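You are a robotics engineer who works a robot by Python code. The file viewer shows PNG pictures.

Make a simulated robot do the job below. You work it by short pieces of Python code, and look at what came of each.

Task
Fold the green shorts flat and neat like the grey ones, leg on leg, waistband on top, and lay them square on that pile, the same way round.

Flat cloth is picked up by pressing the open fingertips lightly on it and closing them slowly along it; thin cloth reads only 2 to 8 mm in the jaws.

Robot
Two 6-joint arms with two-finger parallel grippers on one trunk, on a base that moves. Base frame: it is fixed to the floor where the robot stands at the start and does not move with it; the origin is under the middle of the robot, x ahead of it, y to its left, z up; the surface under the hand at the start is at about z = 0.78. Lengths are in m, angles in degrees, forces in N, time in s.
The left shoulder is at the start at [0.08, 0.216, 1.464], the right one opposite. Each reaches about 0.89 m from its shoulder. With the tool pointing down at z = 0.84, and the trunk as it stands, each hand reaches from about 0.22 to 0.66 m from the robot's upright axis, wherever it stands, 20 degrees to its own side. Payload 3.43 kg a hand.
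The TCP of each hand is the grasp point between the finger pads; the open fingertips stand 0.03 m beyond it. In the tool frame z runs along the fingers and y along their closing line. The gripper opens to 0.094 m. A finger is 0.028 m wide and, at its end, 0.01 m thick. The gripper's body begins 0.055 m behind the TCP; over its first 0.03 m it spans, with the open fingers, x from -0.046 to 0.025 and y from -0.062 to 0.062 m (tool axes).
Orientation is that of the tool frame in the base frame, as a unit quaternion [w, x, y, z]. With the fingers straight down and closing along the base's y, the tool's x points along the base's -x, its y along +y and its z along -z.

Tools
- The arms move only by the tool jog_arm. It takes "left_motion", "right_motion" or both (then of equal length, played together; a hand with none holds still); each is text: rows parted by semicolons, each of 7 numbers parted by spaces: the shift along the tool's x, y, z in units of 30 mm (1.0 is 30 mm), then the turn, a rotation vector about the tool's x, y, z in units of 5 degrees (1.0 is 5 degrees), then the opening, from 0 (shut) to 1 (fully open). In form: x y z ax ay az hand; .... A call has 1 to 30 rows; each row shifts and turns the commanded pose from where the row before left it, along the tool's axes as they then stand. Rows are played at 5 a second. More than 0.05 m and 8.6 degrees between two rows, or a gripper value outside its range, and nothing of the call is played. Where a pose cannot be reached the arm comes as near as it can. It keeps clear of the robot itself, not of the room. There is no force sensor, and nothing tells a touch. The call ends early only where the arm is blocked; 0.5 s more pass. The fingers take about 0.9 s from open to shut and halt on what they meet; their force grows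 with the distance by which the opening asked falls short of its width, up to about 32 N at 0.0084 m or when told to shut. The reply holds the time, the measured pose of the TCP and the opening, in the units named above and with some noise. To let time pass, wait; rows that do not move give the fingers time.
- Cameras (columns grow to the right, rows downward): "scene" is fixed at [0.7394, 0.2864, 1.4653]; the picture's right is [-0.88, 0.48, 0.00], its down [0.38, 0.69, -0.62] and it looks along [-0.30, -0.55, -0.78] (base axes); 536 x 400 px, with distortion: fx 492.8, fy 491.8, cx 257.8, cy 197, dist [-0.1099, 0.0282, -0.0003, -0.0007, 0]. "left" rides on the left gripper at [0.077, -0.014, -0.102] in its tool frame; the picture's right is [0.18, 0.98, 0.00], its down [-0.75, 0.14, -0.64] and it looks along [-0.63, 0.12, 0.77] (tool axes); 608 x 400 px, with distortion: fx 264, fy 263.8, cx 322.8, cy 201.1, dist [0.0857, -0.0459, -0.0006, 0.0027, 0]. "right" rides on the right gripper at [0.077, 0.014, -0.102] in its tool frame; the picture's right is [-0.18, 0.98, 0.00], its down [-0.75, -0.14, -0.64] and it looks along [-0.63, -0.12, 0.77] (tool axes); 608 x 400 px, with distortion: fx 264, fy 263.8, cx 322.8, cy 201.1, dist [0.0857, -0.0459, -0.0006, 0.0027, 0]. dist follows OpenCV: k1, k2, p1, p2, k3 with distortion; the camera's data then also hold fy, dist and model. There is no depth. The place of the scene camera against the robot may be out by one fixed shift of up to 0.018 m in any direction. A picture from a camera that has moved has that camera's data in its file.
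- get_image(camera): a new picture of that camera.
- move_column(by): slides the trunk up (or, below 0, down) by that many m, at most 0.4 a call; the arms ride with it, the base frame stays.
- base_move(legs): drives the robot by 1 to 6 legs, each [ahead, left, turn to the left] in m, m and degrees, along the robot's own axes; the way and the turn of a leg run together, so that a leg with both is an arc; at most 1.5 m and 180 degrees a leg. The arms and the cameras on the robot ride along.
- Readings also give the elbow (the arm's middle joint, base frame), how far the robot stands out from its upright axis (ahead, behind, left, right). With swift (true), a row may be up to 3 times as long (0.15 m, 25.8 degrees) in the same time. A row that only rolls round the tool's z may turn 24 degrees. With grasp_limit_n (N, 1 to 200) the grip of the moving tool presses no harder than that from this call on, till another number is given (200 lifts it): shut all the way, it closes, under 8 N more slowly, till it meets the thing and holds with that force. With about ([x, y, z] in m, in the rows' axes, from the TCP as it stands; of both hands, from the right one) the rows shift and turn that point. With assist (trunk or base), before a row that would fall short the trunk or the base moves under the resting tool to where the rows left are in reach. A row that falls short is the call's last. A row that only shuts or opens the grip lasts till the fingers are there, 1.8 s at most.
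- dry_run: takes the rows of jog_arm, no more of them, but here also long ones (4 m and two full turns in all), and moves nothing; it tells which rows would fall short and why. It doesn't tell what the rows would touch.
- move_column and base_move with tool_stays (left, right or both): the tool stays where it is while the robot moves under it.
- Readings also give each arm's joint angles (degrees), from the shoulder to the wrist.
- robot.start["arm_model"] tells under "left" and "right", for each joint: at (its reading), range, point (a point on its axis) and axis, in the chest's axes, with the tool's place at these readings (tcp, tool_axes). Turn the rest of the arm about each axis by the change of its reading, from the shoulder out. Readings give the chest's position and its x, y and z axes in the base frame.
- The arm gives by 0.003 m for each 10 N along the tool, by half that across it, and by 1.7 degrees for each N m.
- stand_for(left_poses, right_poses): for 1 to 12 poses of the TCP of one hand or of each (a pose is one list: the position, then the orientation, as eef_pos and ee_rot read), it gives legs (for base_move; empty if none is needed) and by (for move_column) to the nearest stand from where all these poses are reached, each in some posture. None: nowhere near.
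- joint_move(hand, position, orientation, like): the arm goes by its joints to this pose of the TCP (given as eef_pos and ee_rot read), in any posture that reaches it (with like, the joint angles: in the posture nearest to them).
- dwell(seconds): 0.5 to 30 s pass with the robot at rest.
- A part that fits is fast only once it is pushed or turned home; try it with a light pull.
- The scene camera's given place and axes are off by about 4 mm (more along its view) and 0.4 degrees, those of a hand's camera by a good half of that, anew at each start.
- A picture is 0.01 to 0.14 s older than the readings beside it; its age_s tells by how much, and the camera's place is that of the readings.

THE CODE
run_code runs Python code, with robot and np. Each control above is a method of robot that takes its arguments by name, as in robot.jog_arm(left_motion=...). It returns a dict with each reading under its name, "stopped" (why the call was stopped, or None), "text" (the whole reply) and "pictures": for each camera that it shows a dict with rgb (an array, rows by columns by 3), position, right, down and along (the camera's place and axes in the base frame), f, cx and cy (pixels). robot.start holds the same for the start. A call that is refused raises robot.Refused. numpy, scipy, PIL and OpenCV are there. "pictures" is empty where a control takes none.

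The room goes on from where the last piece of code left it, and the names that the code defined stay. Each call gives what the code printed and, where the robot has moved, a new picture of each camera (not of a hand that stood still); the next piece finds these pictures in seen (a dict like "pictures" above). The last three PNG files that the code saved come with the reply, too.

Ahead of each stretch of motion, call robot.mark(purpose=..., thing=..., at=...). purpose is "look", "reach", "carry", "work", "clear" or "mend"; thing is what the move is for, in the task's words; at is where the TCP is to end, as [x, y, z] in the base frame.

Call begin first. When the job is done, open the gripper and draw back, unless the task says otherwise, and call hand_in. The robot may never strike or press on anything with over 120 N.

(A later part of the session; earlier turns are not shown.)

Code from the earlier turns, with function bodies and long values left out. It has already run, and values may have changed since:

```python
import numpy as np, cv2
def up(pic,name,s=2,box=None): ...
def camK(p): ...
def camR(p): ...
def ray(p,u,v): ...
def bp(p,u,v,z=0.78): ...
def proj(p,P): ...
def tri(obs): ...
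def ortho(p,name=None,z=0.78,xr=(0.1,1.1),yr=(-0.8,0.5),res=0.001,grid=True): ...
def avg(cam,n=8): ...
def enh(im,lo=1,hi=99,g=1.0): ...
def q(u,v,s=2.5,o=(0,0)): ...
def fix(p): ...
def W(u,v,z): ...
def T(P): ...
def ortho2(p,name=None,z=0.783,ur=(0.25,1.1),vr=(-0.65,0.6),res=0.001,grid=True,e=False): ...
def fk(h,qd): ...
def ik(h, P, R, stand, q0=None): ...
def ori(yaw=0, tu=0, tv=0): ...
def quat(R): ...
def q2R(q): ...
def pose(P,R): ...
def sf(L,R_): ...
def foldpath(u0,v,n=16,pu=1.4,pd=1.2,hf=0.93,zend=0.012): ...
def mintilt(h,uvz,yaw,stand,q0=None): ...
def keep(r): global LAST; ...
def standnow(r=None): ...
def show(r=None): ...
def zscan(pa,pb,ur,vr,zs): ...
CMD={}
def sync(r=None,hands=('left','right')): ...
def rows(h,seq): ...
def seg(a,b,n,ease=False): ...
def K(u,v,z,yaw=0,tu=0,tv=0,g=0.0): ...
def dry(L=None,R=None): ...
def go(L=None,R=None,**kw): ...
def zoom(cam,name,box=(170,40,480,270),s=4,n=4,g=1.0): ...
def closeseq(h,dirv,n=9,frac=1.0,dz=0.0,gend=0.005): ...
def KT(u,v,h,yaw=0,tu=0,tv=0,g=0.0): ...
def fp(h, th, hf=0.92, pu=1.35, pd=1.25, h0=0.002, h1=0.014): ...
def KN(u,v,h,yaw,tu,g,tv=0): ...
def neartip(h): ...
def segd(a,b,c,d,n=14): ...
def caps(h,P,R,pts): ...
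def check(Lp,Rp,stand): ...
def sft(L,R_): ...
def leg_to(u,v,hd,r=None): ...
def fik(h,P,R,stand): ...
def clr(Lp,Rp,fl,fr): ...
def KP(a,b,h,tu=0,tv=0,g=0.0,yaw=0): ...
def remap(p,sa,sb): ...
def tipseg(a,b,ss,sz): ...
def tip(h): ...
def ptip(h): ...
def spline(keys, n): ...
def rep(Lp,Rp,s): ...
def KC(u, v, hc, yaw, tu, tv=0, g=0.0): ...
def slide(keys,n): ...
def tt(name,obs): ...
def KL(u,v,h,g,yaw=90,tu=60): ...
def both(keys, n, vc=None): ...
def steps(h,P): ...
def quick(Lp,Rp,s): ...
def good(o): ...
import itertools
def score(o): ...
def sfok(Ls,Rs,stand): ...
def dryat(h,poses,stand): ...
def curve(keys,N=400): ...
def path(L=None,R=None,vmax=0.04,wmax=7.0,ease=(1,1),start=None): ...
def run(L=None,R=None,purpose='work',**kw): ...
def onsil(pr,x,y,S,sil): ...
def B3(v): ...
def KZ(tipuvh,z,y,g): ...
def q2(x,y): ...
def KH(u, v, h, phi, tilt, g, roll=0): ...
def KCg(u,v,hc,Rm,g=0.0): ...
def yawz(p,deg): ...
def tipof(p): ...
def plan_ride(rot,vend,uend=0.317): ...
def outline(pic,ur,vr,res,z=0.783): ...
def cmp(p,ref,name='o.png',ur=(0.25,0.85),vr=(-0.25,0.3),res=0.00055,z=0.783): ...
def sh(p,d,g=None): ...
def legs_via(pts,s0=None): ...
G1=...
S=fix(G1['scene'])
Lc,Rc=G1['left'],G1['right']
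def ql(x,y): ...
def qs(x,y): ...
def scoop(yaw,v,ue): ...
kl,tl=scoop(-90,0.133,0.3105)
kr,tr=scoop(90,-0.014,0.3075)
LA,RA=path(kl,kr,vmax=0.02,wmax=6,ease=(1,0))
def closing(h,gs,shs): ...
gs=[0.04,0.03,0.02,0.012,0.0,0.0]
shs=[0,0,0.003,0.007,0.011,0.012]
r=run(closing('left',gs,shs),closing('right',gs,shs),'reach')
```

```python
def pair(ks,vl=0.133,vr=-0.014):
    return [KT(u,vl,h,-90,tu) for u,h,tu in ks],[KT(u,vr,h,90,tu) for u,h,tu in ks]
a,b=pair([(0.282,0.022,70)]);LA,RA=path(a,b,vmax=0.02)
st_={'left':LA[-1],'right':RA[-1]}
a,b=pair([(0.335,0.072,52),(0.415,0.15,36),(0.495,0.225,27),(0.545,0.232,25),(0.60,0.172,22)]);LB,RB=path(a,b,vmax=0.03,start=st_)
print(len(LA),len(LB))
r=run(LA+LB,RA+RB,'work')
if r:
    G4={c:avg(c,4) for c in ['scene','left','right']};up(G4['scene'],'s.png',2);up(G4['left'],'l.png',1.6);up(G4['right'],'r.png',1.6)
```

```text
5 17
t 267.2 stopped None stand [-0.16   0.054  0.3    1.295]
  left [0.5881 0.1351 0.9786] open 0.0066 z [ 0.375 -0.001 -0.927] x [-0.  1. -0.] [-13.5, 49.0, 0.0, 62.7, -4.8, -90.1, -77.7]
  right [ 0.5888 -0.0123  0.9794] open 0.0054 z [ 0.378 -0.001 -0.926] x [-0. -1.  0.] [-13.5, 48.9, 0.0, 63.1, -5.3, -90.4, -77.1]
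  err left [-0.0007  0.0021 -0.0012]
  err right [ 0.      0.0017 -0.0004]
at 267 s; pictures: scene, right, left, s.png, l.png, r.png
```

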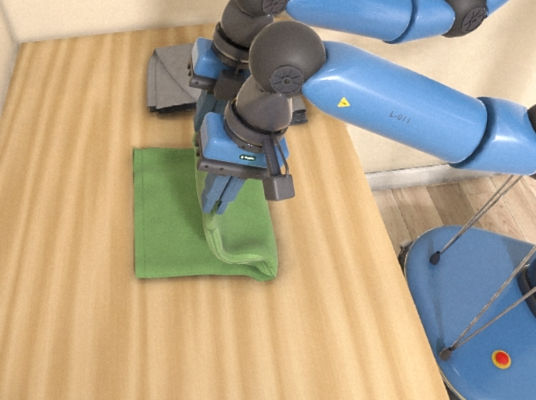

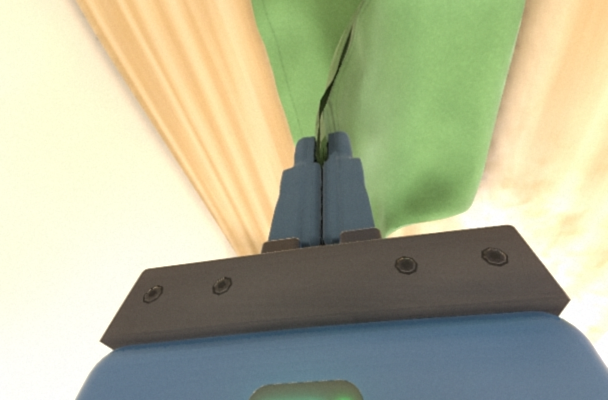

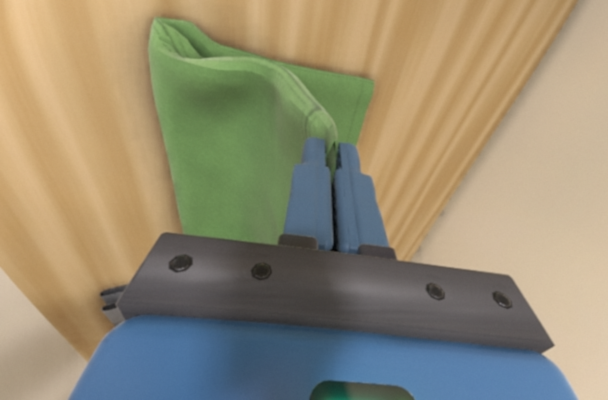

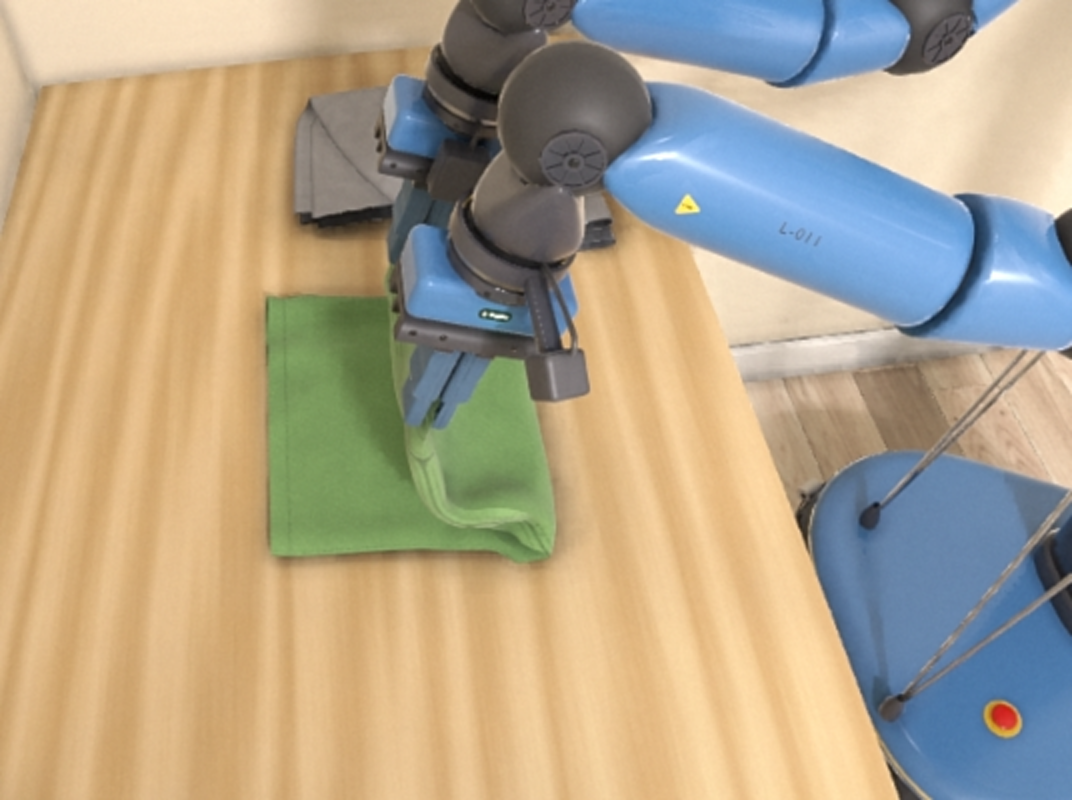

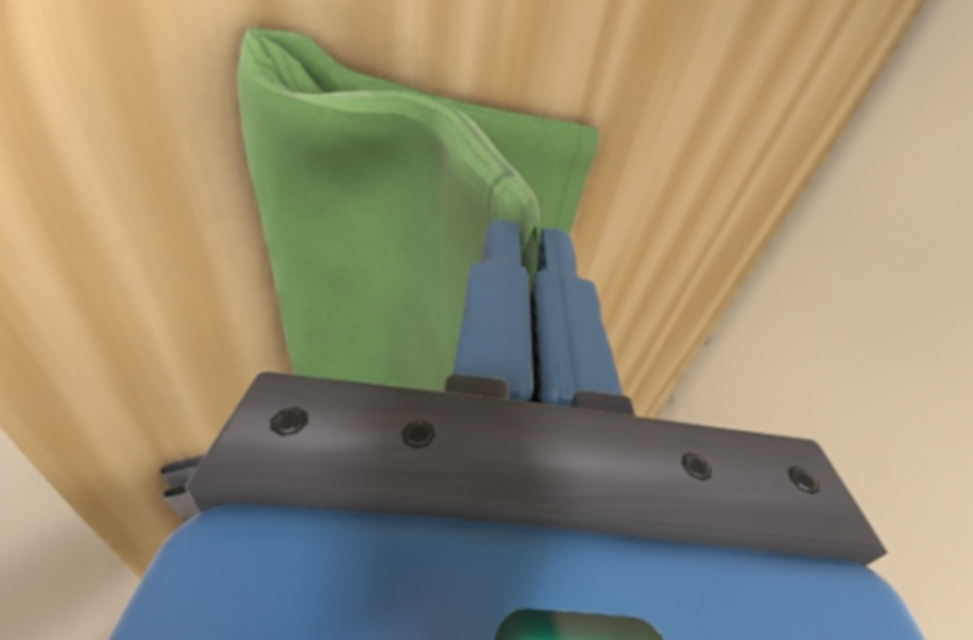

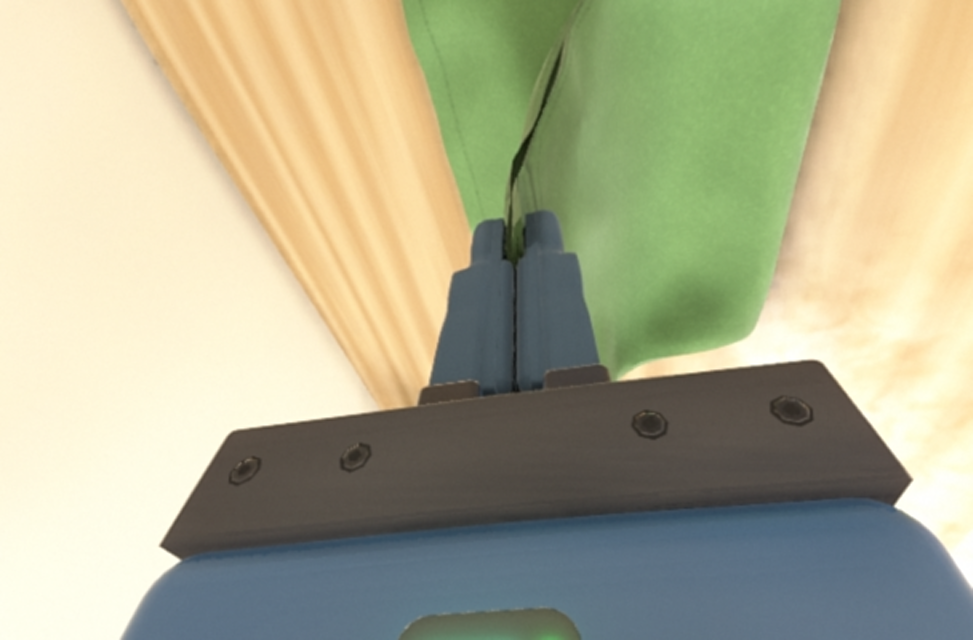

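```python
S3=(0.10,0.057,0,1.295)
rep(CMD['left'],CMD['right'],S3);print(sfok([CMD['left']],[CMD['right']],S3))
for tu in (5,0,-6):
    a,b=pair([(0.778,0.02,tu)]);rep(a[0],b[0],S3)
ok,c,ql_,qr_,_,_=check(CMD['left'],CMD['right'],S3)
if ok:
    robot.mark(purpose='work',thing='green shorts',at=[float(x) for x in CMD['right'][0]])
    r=keep(robot.base_move(legs=[leg_to(*S3[:3])],tool_stays='both'));show(r);sync(r)
    p=avg('scene',4);ortho2(p,'o.png',z=0.783,ur=(0.35,0.85),vr=(-0.3,0.3),res=0.0006)
```

```text
False 0.047 [ -23.   12.    0.  126.  -10. -115.  -73.] [ -24.   13.    0.  126.  -10. -115.  -73.] elb [0.28 0.23 0.95] [ 0.29 -0.11  0.95]
([], 0.1)
True 0.047 [-14.  43.   0.  49.  -1. -88. -76.] [-14.  44.   0.  49.  -1. -87. -76.] elb [0.45 0.21 1.06] [ 0.45 -0.09  1.06]
True 0.047 [-13.  49.   0.  38.   0. -87. -77.] [-14.  50.   0.  37.   0. -87. -76.] elb [0.47 0.2  1.09] [ 0.47 -0.09  1.09]
False 0.047 [-13.  62.   0.  12.   1. -79. -78.] [-13.  62.   0.  12.   1. -79. -77.] elb [0.51 0.2  1.16] [ 0.51 -0.08  1.16]
at 267 s; pictures: scene
```

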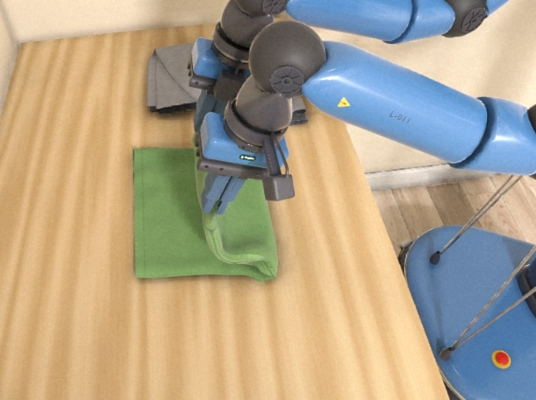

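```python
S3=(0.115,0.057,0,1.295)
a,b=pair([(0.645,0.125,27)]);rep(a[0],b[0],S3)
ok=check(a[0],b[0],S3)[0]
LA,RA=path(a,b,vmax=0.03)
r=run(LA,RA,'work') if ok else None
if r:
    robot.mark(purpose='work',thing='green shorts',at=[float(x) for x in CMD['right'][0]])
    r=keep(robot.base_move(legs=[leg_to(*S3[:3])],tool_stays='both'));show(r);sync(r)
    G5={c:avg(c,4) for c in ['scene','left','right']};ortho2(G5['scene'],'o.png',z=0.783,ur=(0.35,0.85),vr=(-0.3,0.3),res=0.0006);up(G5['left'],'l.png',1.6);up(G5['right'],'r.png',1.6)
```

```text
True 0.047 [ -22.   10.    0.  119.  -10. -103.  -72.] [ -23.   10.    0.  118.  -10. -103.  -72.] elb [0.29 0.24 0.94] [ 0.29 -0.12  0.95]
t 269.2 stopped None stand [-0.16   0.054  0.3    1.295]
  left [0.631  0.1349 0.9318] open 0.0066 z [ 0.455 -0.    -0.89 ] x [-0.  1. -0.] [-13.1, 53.4, 0.0, 44.3, -6.0, -71.2, -76.6]
  right [ 0.6321 -0.0125  0.9308] open 0.0057 z [ 0.452  0.002 -0.892] x [ 0. -1. -0.] [-12.9, 53.4, 0.0, 44.2, -6.3, -71.3, -76.2]
  err left [-0.0003  0.0019  0.0001]
  err right [ 0.0007  0.0015 -0.0009]
t 275.3 stopped None stand [0.119 0.064 0.3   1.295]
  left [0.6314 0.1359 0.9316] open 0.0066 z [ 0.455  0.001 -0.89 ] x [-0.01  1.   -0.  ] [-22.7, 9.8, 0.0, 118.9, -10.4, -103.3, -71.8]
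  right [ 0.6327 -0.0112  0.9308] open 0.0054 z [ 0.454 -0.003 -0.891] x [-0. -1.  0.] [-22.7, 9.9, 0.0, 118.6, -10.6, -103.3, -71.7]
at 275 s; pictures: scene, right, left, o.png, l.png, r.png
```

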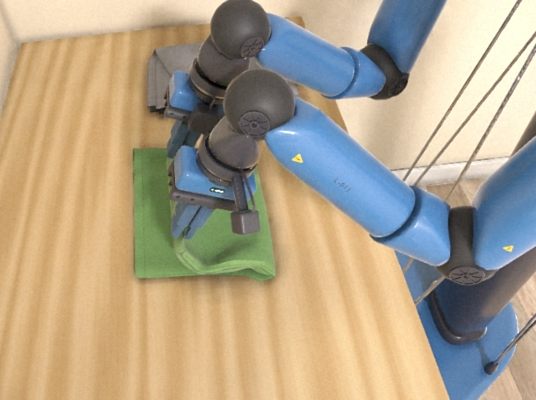

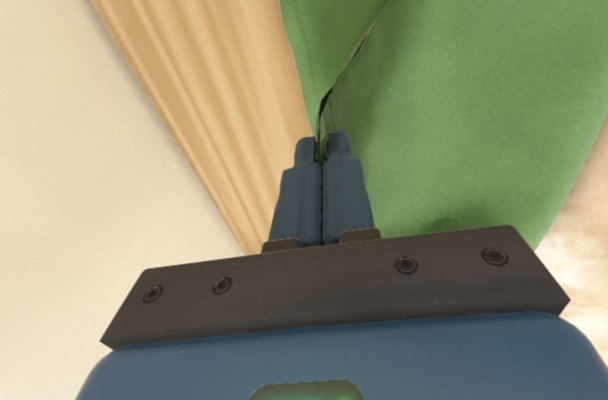

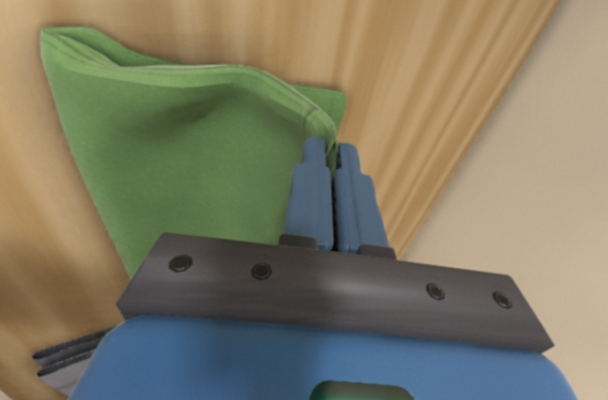

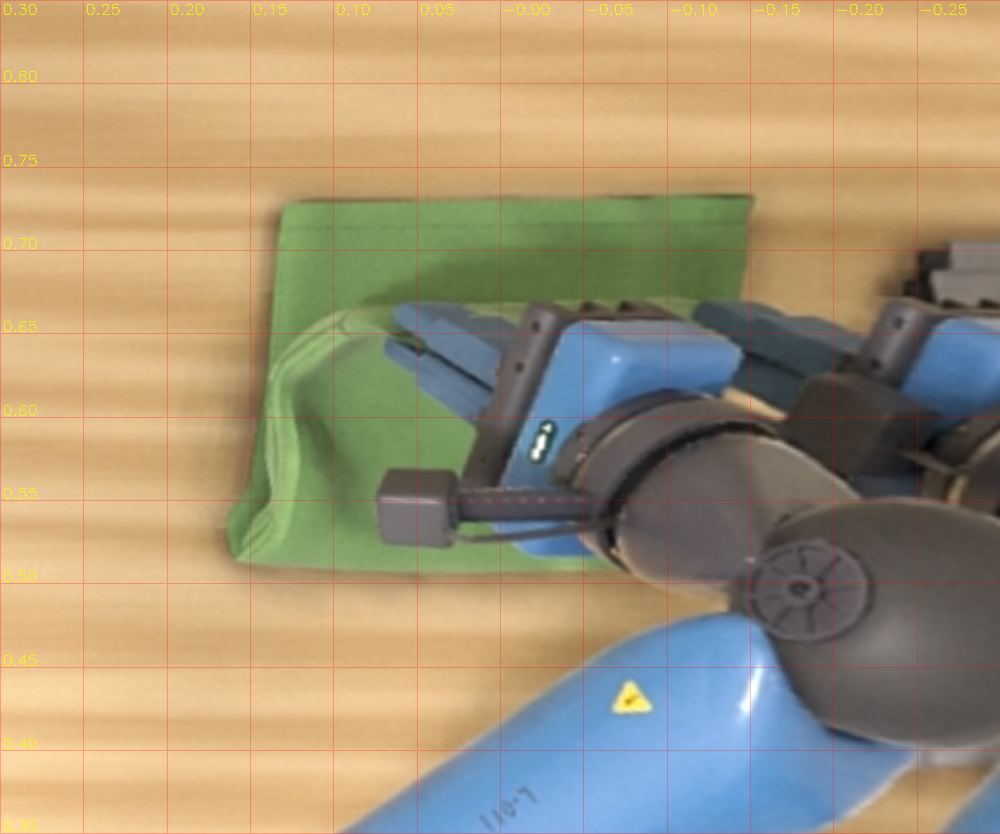

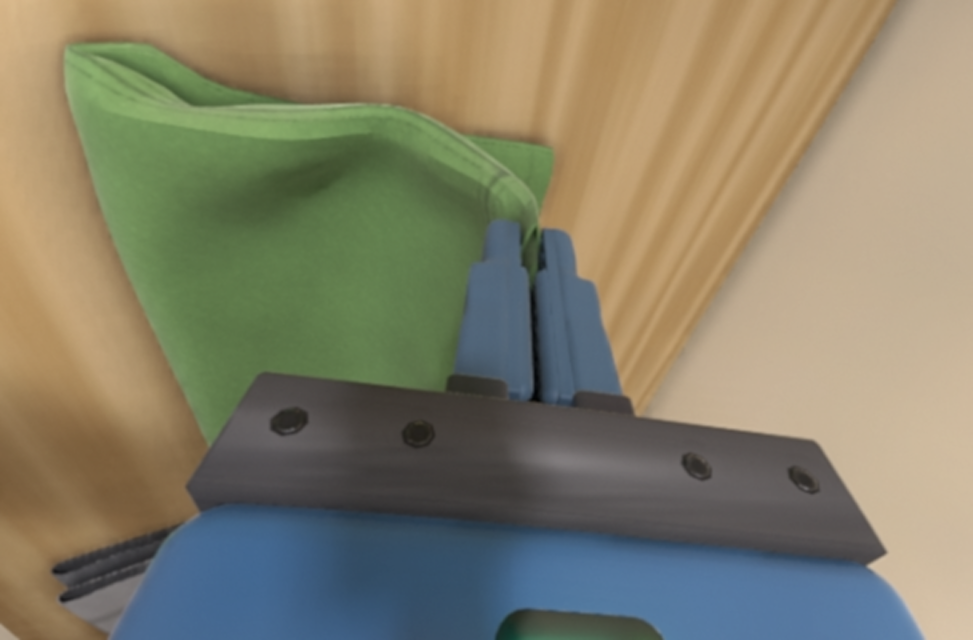

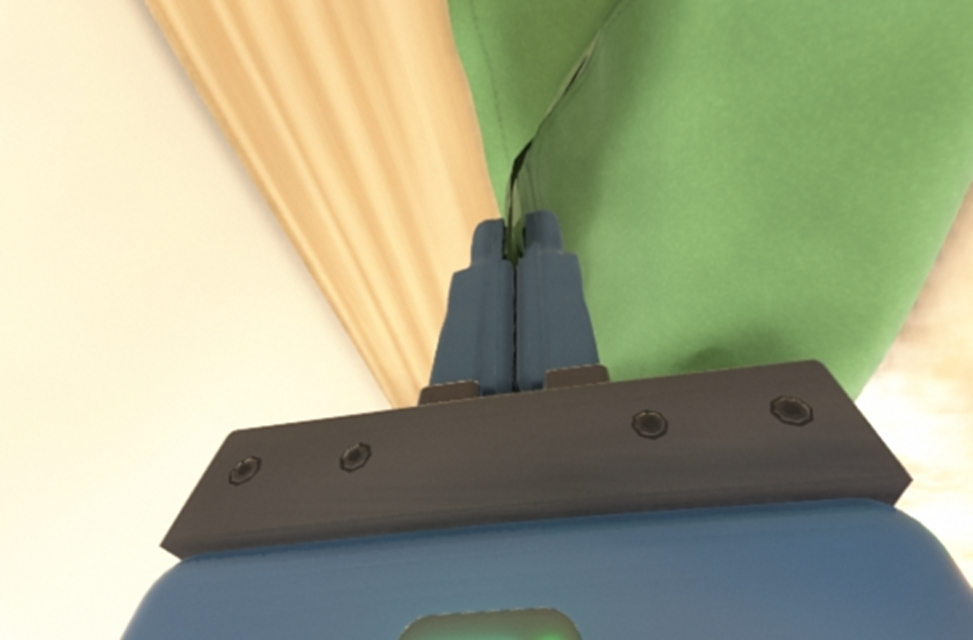

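```python
a,b=pair([(0.70,0.078,14),(0.745,0.041,3),(0.770,0.022,-5)],0.140,-0.007)
LA,RA=path(a,b,vmax=0.022,wmax=6)
r=run(LA,RA,'work')
if r:
    G6={c:avg(c,6) for c in ['scene','left','right']};ortho2(G6['scene'],'o.png',z=0.79,ur=(0.35,0.9),vr=(-0.3,0.3),res=0.0006);up(G6['left'],'l.png',2);up(G6['right'],'r.png',2)
```

```text
t 278.5 stopped None stand [0.119 0.064 0.3   1.295]
  left [0.7721 0.1405 0.8316] open 0.0063 z [-0.085  0.004 -0.996] x [0. 1. 0.] [-13.2, 47.3, 0.0, 41.9, 0.9, -94.1, -77.1]
  right [ 0.7726 -0.0058  0.8317] open 0.0054 z [-0.084 -0.002 -0.996] x [ 0. -1.  0.] [-13.9, 47.8, 0.0, 41.0, 1.1, -93.6, -75.8]
  err left [-0.0005  0.0005 -0.0003]
  err right [-0.      0.0012 -0.0002]
at 279 s; pictures: scene, right, left, o.png, l.png, r.png
```

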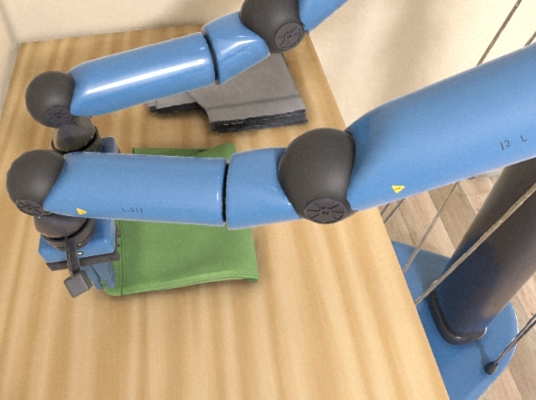

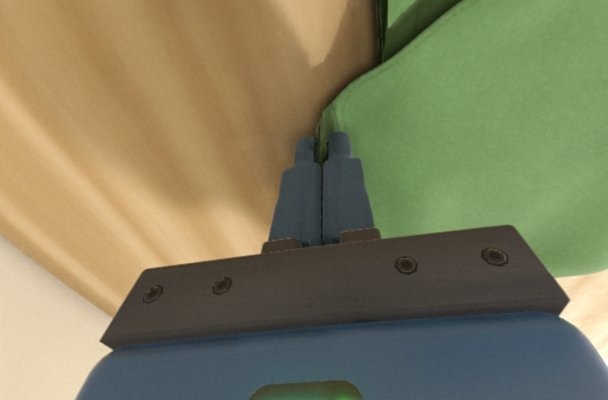

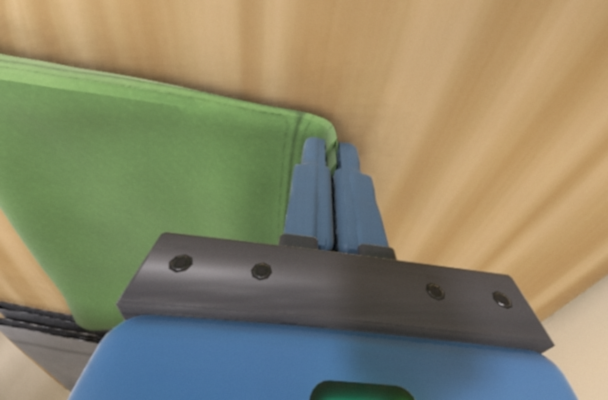

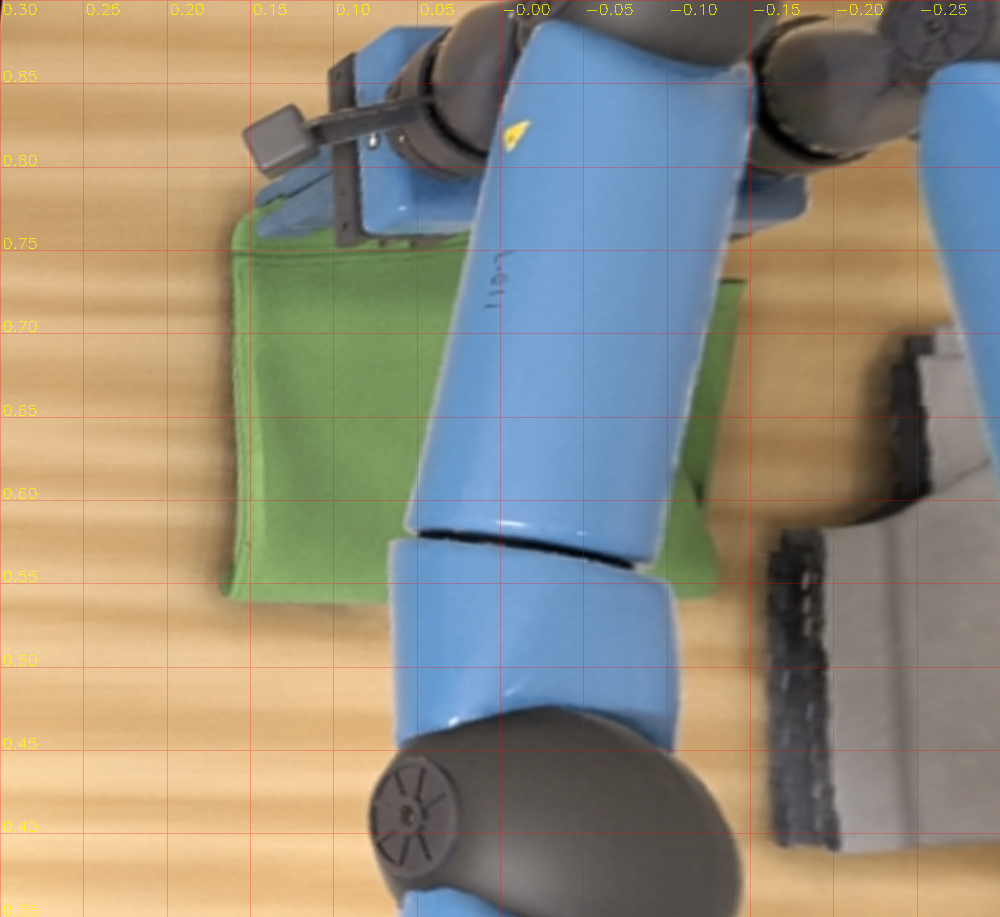

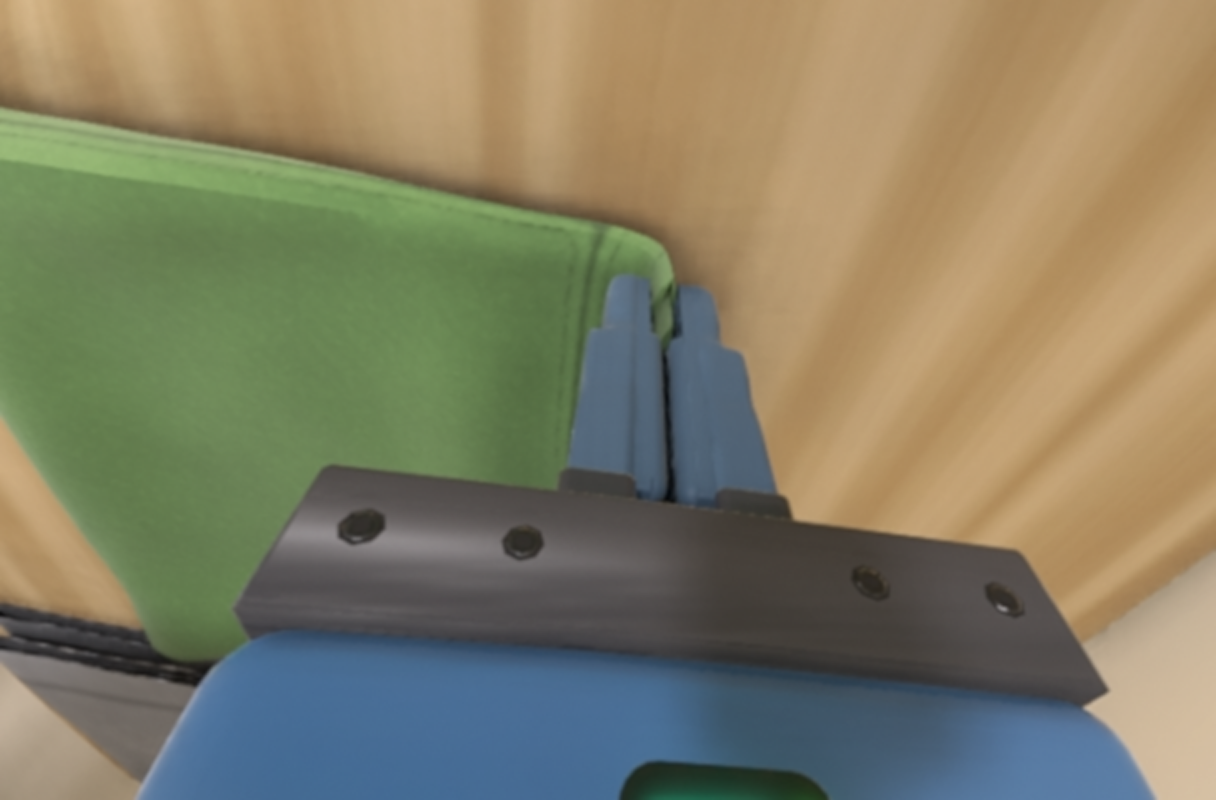

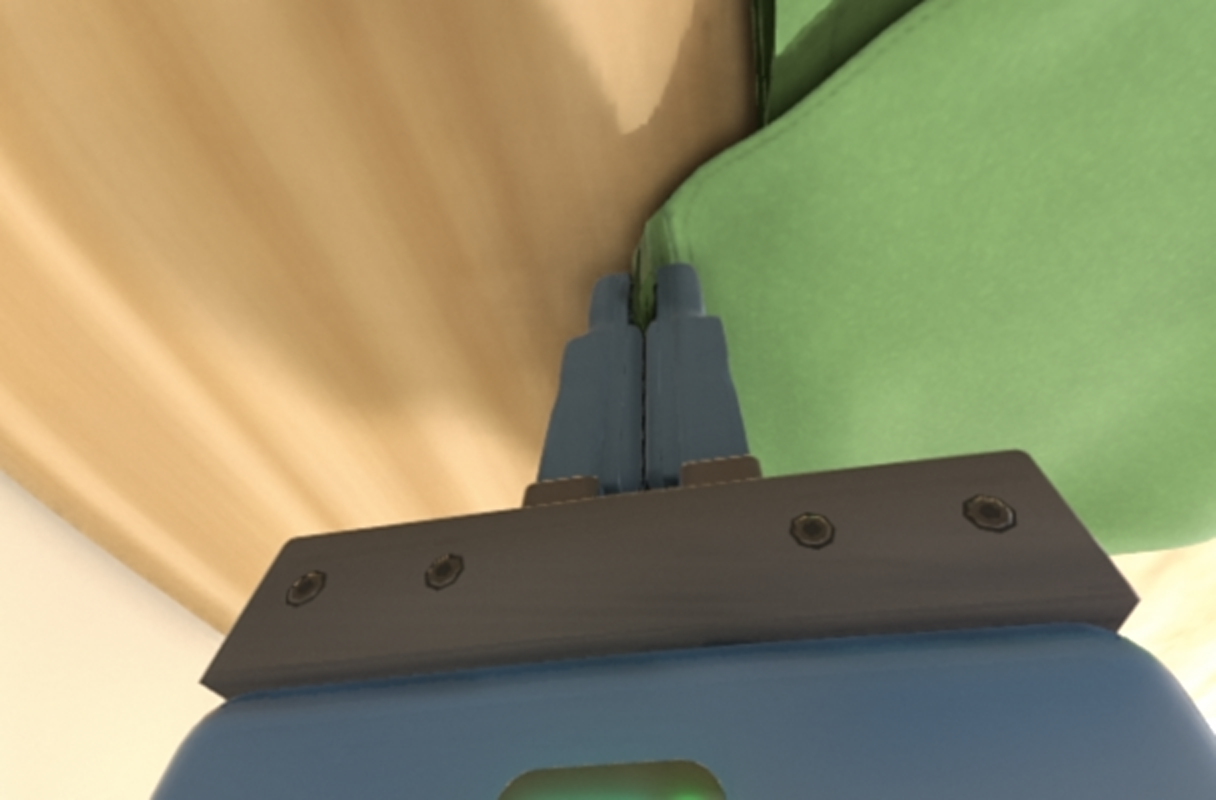

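```python
show()
def wallv(o_pts,P,Rm,h):
    return min(min(a[1],b[1])-r for a,b,r in caps(h,P,Rm,o_pts))
res=[]
for tuL,tvL,tuR,tvR in itertools.product([0,20,35],[0,-12,-25],[0,20],[0,12]):
    Lp_=KP(0.425,-0.452,0.045,tuL,tvL);Rp_=KP(0.625,-0.452,0.045,tuR,tvR);best=None
    for cz in (1.25,1.33,1.41,1.49):
      for hd in (-20,-10,0,10):
        for vb in (-0.12,-0.16,-0.20):
            for ub in (-0.04,0.02,0.08,0.14):
                s=(ub,vb,hd,cz);o=quick(Lp_,Rp_,s)
                if o is None: continue
                sc_=min((o['jl']+58)/10,o['c']/0.02,(0.676-max(o['Dr'],o['Dl']))/0.015,(111-max(o['pl'],o['pr']))/5+0.5)
                if best is None or sc_>best[0]: best=(round(sc_,2),s,{k:round(float(x),2) for k,x in o.items()})
    if best: res.append((best[0],(tuL,tvL,tuR,tvR),best[1],best[2]))
res.sort(key=lambda x:-x[0])
for x in res[:22]: print(x)
```

```text
t 278.5 stopped None stand [0.119 0.064 0.3   1.295]
  left [0.7721 0.1405 0.8316] open 0.0063 z [-0.085  0.004 -0.996] x [0. 1. 0.] [-13.2, 47.3, 0.0, 41.9, 0.9, -94.1, -77.1]
  right [ 0.7726 -0.0058  0.8317] open 0.0054 z [-0.084 -0.002 -0.996] x [ 0. -1.  0.] [-13.9, 47.8, 0.0, 41.0, 1.1, -93.6, -75.8]
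(np.float64(1.43), (0, -25, 0, 12), (0.08, -0.2, -10, 1.41), {'c': 0.03, 'jl': -41.45, 'jr': 6.41, 'Dl': 0.56, 'Dr': 0.64, 'rad': 0.34, 'pl': 73.59, 'pr': 85.77})
(np.float64(1.32), (20, -25, 0, 12), (0.02, -0.2, -10, 1.33), {'c': 0.03, 'jl': -44.23, 'jr': 6.78, 'Dl': 0.51, 'Dr': 0.65, 'rad': 0.37, 'pl': 73.79, 'pr': 90.69})
(np.float64(1.13), (20, -25, 20, 12), (-0.04, -0.2, 0, 1.41), {'c': 0.02, 'jl': -46.08, 'jr': -4.39, 'Dl': 0.62, 'Dr': 0.65, 'rad': 0.42, 'pl': 54.06, 'pr': 62.74})
(np.float64(1.0), (35, -25, 20, 0), (0.02, -0.2, -20, 1.41), {'c': 0.03, 'jl': -44.75, 'jr': 22.0, 'Dl': 0.54, 'Dr': 0.66, 'rad': 0.33, 'pl': 54.29, 'pr': 59.03})
(np.float64(0.94), (0, -25, 0, 0), (0.14, -0.2, -10, 1.49), {'c': 0.02, 'jl': -48.57, 'jr': 11.89, 'Dl': 0.59, 'Dr': 0.64, 'rad': 0.29, 'pl': 58.47, 'pr': 76.73})
(np.float64(0.89), (20, -25, 20, 0), (0.08, -0.2, -20, 1.49), {'c': 0.03, 'jl': -44.74, 'jr': 22.24, 'Dl': 0.57, 'Dr': 0.66, 'rad': 0.32, 'pl': 47.78, 'pr': 49.81})
(np.float64(0.85), (35, -25, 0, 12), (0.02, -0.2, -20, 1.25), {'c': 0.02, 'jl': -44.75, 'jr': 17.31, 'Dl': 0.43, 'Dr': 0.66, 'rad': 0.33, 'pl': 80.57, 'pr': 95.47})
(np.float64(0.8), (35, -25, 20, 12), (0.02, -0.2, -20, 1.41), {'c': 0.04, 'jl': -44.75, 'jr': 17.23, 'Dl': 0.54, 'Dr': 0.66, 'rad': 0.33, 'pl': 54.29, 'pr': 58.57})
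(np.float64(0.63), (20, -25, 0, 0), (0.08, -0.2, -10, 1.41), {'c': 0.02, 'jl': -51.72, 'jr': 11.67, 'Dl': 0.54, 'Dr': 0.64, 'rad': 0.32, 'pl': 61.36, 'pr': 86.14})
(np.float64(0.62), (35, -25, 0, 0), (0.02, -0.2, -10, 1.33), {'c': 0.01, 'jl': -51.83, 'jr': 11.5, 'Dl': 0.51, 'Dr': 0.65, 'rad': 0.33, 'pl': 65.39, 'pr': 91.25})
(np.float64(0.41), (35, -12, 20, 12), (0.02, -0.2, -20, 1.41), {'c': 0.01, 'jl': -47.35, 'jr': 17.23, 'Dl': 0.56, 'Dr': 0.66, 'rad': 0.35, 'pl': 67.34, 'pr': 58.57})
(np.float64(0.35), (20, -12, 20, 12), (0.08, -0.2, -20, 1.49), {'c': 0.01, 'jl': -47.78, 'jr': 16.89, 'Dl': 0.59, 'Dr': 0.67, 'rad': 0.33, 'pl': 62.04, 'pr': 49.53})
(np.float64(0.29), (35, -12, 0, 0), (-0.04, -0.2, 0, 1.33), {'c': 0.01, 'jl': -55.08, 'jr': 0.46, 'Dl': 0.58, 'Dr': 0.67, 'rad': 0.4, 'pl': 69.23, 'pr': 85.16})
(np.float64(0.24), (0, -12, 0, 12), (0.14, -0.2, -20, 1.49), {'c': 0.01, 'jl': -44.82, 'jr': 16.69, 'Dl': 0.58, 'Dr': 0.67, 'rad': 0.31, 'pl': 71.45, 'pr': 68.67})
(np.float64(0.22), (20, -12, 0, 0), (0.08, -0.2, -20, 1.41), {'c': 0.0, 'jl': -47.78, 'jr': 21.93, 'Dl': 0.53, 'Dr': 0.67, 'rad': 0.33, 'pl': 76.58, 'pr': 77.17})
(np.float64(0.2), (35, -12, 20, 0), (0.08, -0.2, -20, 1.49), {'c': 0.03, 'jl': -55.95, 'jr': 22.24, 'Dl': 0.6, 'Dr': 0.66, 'rad': 0.3, 'pl': 59.54, 'pr': 49.81})
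(np.float64(0.19), (20, 0, 0, 0), (0.08, -0.12, -20, 1.41), {'c': 0.0, 'jl': -53.24, 'jr': 13.93, 'Dl': 0.62, 'Dr': 0.67, 'rad': 0.41, 'pl': 82.05, 'pr': 76.1})
(np.float64(0.17), (35, -12, 0, 12), (-0.04, -0.2, 0, 1.33), {'c': 0.03, 'jl': -55.08, 'jr': -4.09, 'Dl': 0.58, 'Dr': 0.67, 'rad': 0.4, 'pl': 69.23, 'pr': 84.12})
(np.float64(0.15), (20, -12, 0, 12), (0.08, -0.2, -20, 1.41), {'c': 0.02, 'jl': -47.78, 'jr': 17.03, 'Dl': 0.53, 'Dr': 0.67, 'rad': 0.33, 'pl': 76.58, 'pr': 76.25})
(np.float64(0.07), (35, 0, 0, 0), (0.08, -0.2, -20, 1.41), {'c': 0.05, 'jl': -57.31, 'jr': 21.93, 'Dl': 0.57, 'Dr': 0.67, 'rad': 0.33, 'pl': 82.28, 'pr': 77.17})
(np.float64(0.07), (35, 0, 0, 12), (0.08, -0.2, -20, 1.41), {'c': 0.05, 'jl': -57.31, 'jr': 17.03, 'Dl': 0.57, 'Dr': 0.67, 'rad': 0.33, 'pl': 82.28, 'pr': 76.25})
(np.float64(0.07), (35, 0, 20, 0), (0.08, -0.2, -20, 1.49), {'c': 0.02, 'jl': -57.31, 'jr': 22.24, 'Dl': 0.62, 'Dr': 0.66, 'rad': 0.33, 'pl': 69.03, 'pr': 49.81})
at 279 s; pictures: none, as the robot has not moved
```

```python
a,b=pair([(0.779,0.022,-3)],0.140,-0.007)
LA,RA=seg(CMD['left'],a[0],2),seg(CMD['right'],b[0],2)
for d,g in [([0.002,0,0.001],0.025),([0.004,0,0.003],0.045),([0.005,0,0.008],0.06),([0.003,0,0.022],0.06),([-0.006,0,0.045],0.06),([-0.025,0,0.07],0.06)]:
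    LA.append(sh(a[0],d,g));RA.append(sh(b[0],d,g))
r=run(LA,RA,'clear')
if r:
    G7={c:avg(c,6) for c in ['scene','left','right']};up(G7['left'],'l.png',2);up(G7['right'],'r.png',2)
```

```text
t 281.3 stopped None stand [0.118 0.064 0.3   1.295]
  left [0.7552 0.1408 0.9019] open 0.06 z [-0.05  -0.002 -0.999] x [ 0.  1. -0.] [-13.6, 41.9, 0.0, 64.9, 0.8, -109.6, -76.5]
  right [ 0.7557 -0.0064  0.902 ] open 0.06 z [-0.055  0.002 -0.998] x [-0. -1. -0.] [-14.4, 42.4, 0.0, 64.0, 0.9, -109.3, -75.1]
  err left [-0.0004  0.0008 -0.0001]
  err right [0.0001 0.0006 0.    ]
at 281 s; pictures: scene, right, left, l.png, r.png
```

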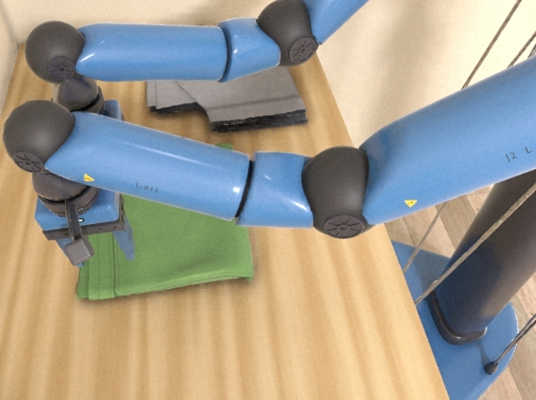

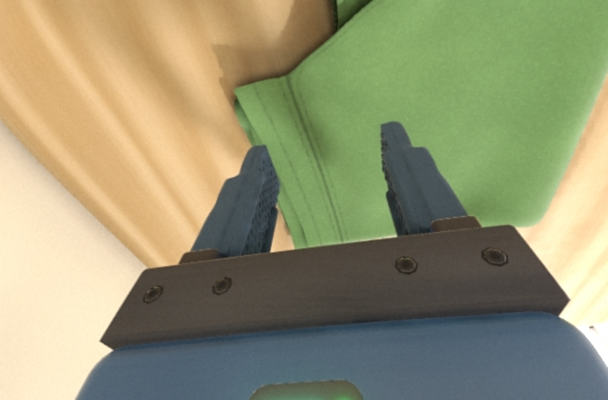

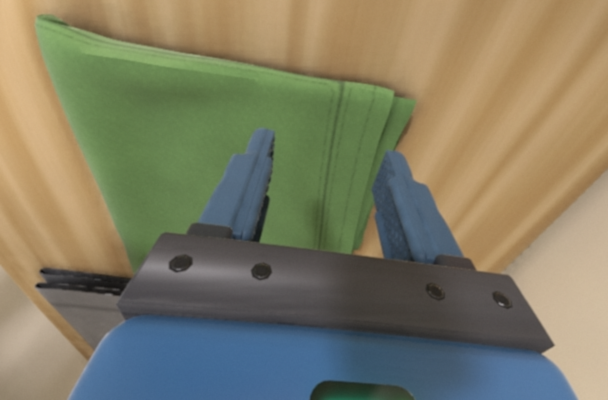

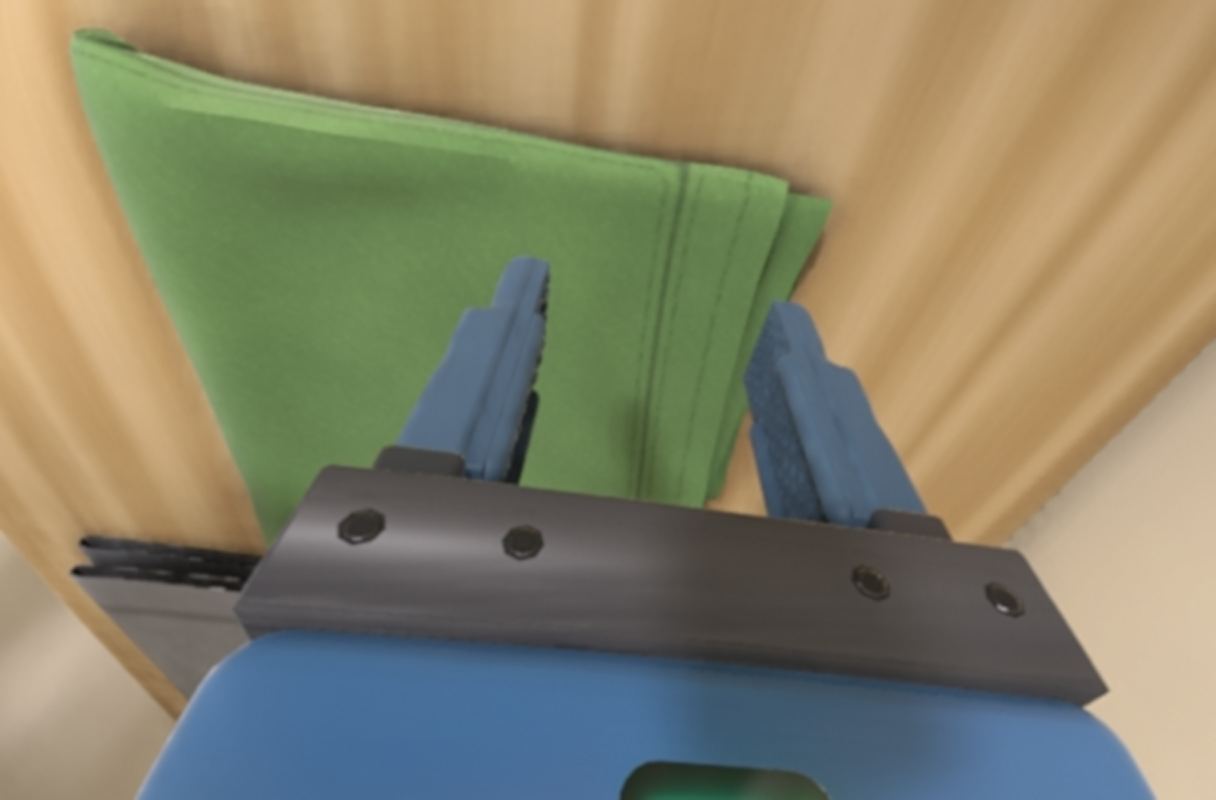

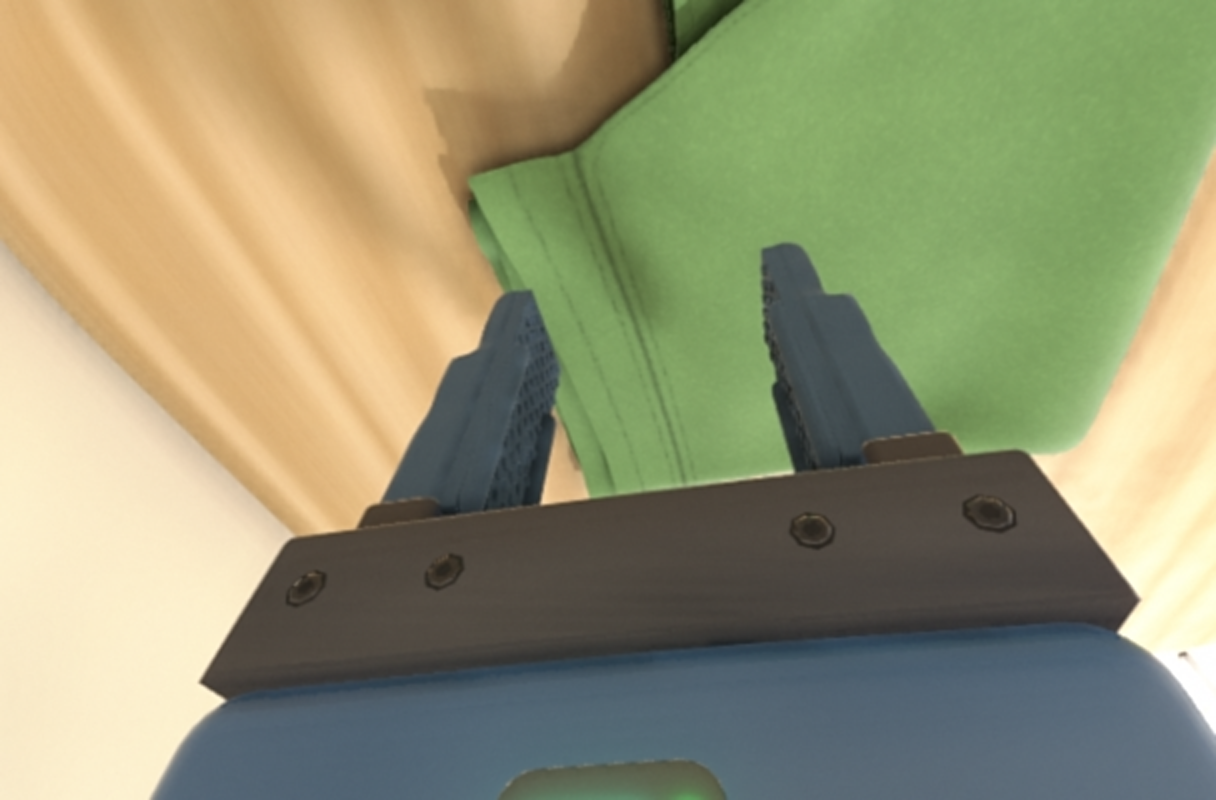

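```python
import inspect
S8=avg('scene',8); L8=avg('left',6); R8=avg('right',6)
up(S8,'s.png',2)
ortho2(S8,'o.png',z=0.787,ur=(0.28,1.0),vr=(-0.6,0.35),res=0.0009)
from PIL import Image
im=np.vstack([L8['rgb'],R8['rgb']]).astype(np.uint8)
Image.fromarray(im).resize((608*2,800*2)).save('h.png')
print(standnow())
```

```text
(np.float64(0.11843789704608643), np.float64(0.06375291791989313), np.float64(0.3000000000000007), 1.2953)
at 281 s; pictures: s.png, o.png, h.png
```

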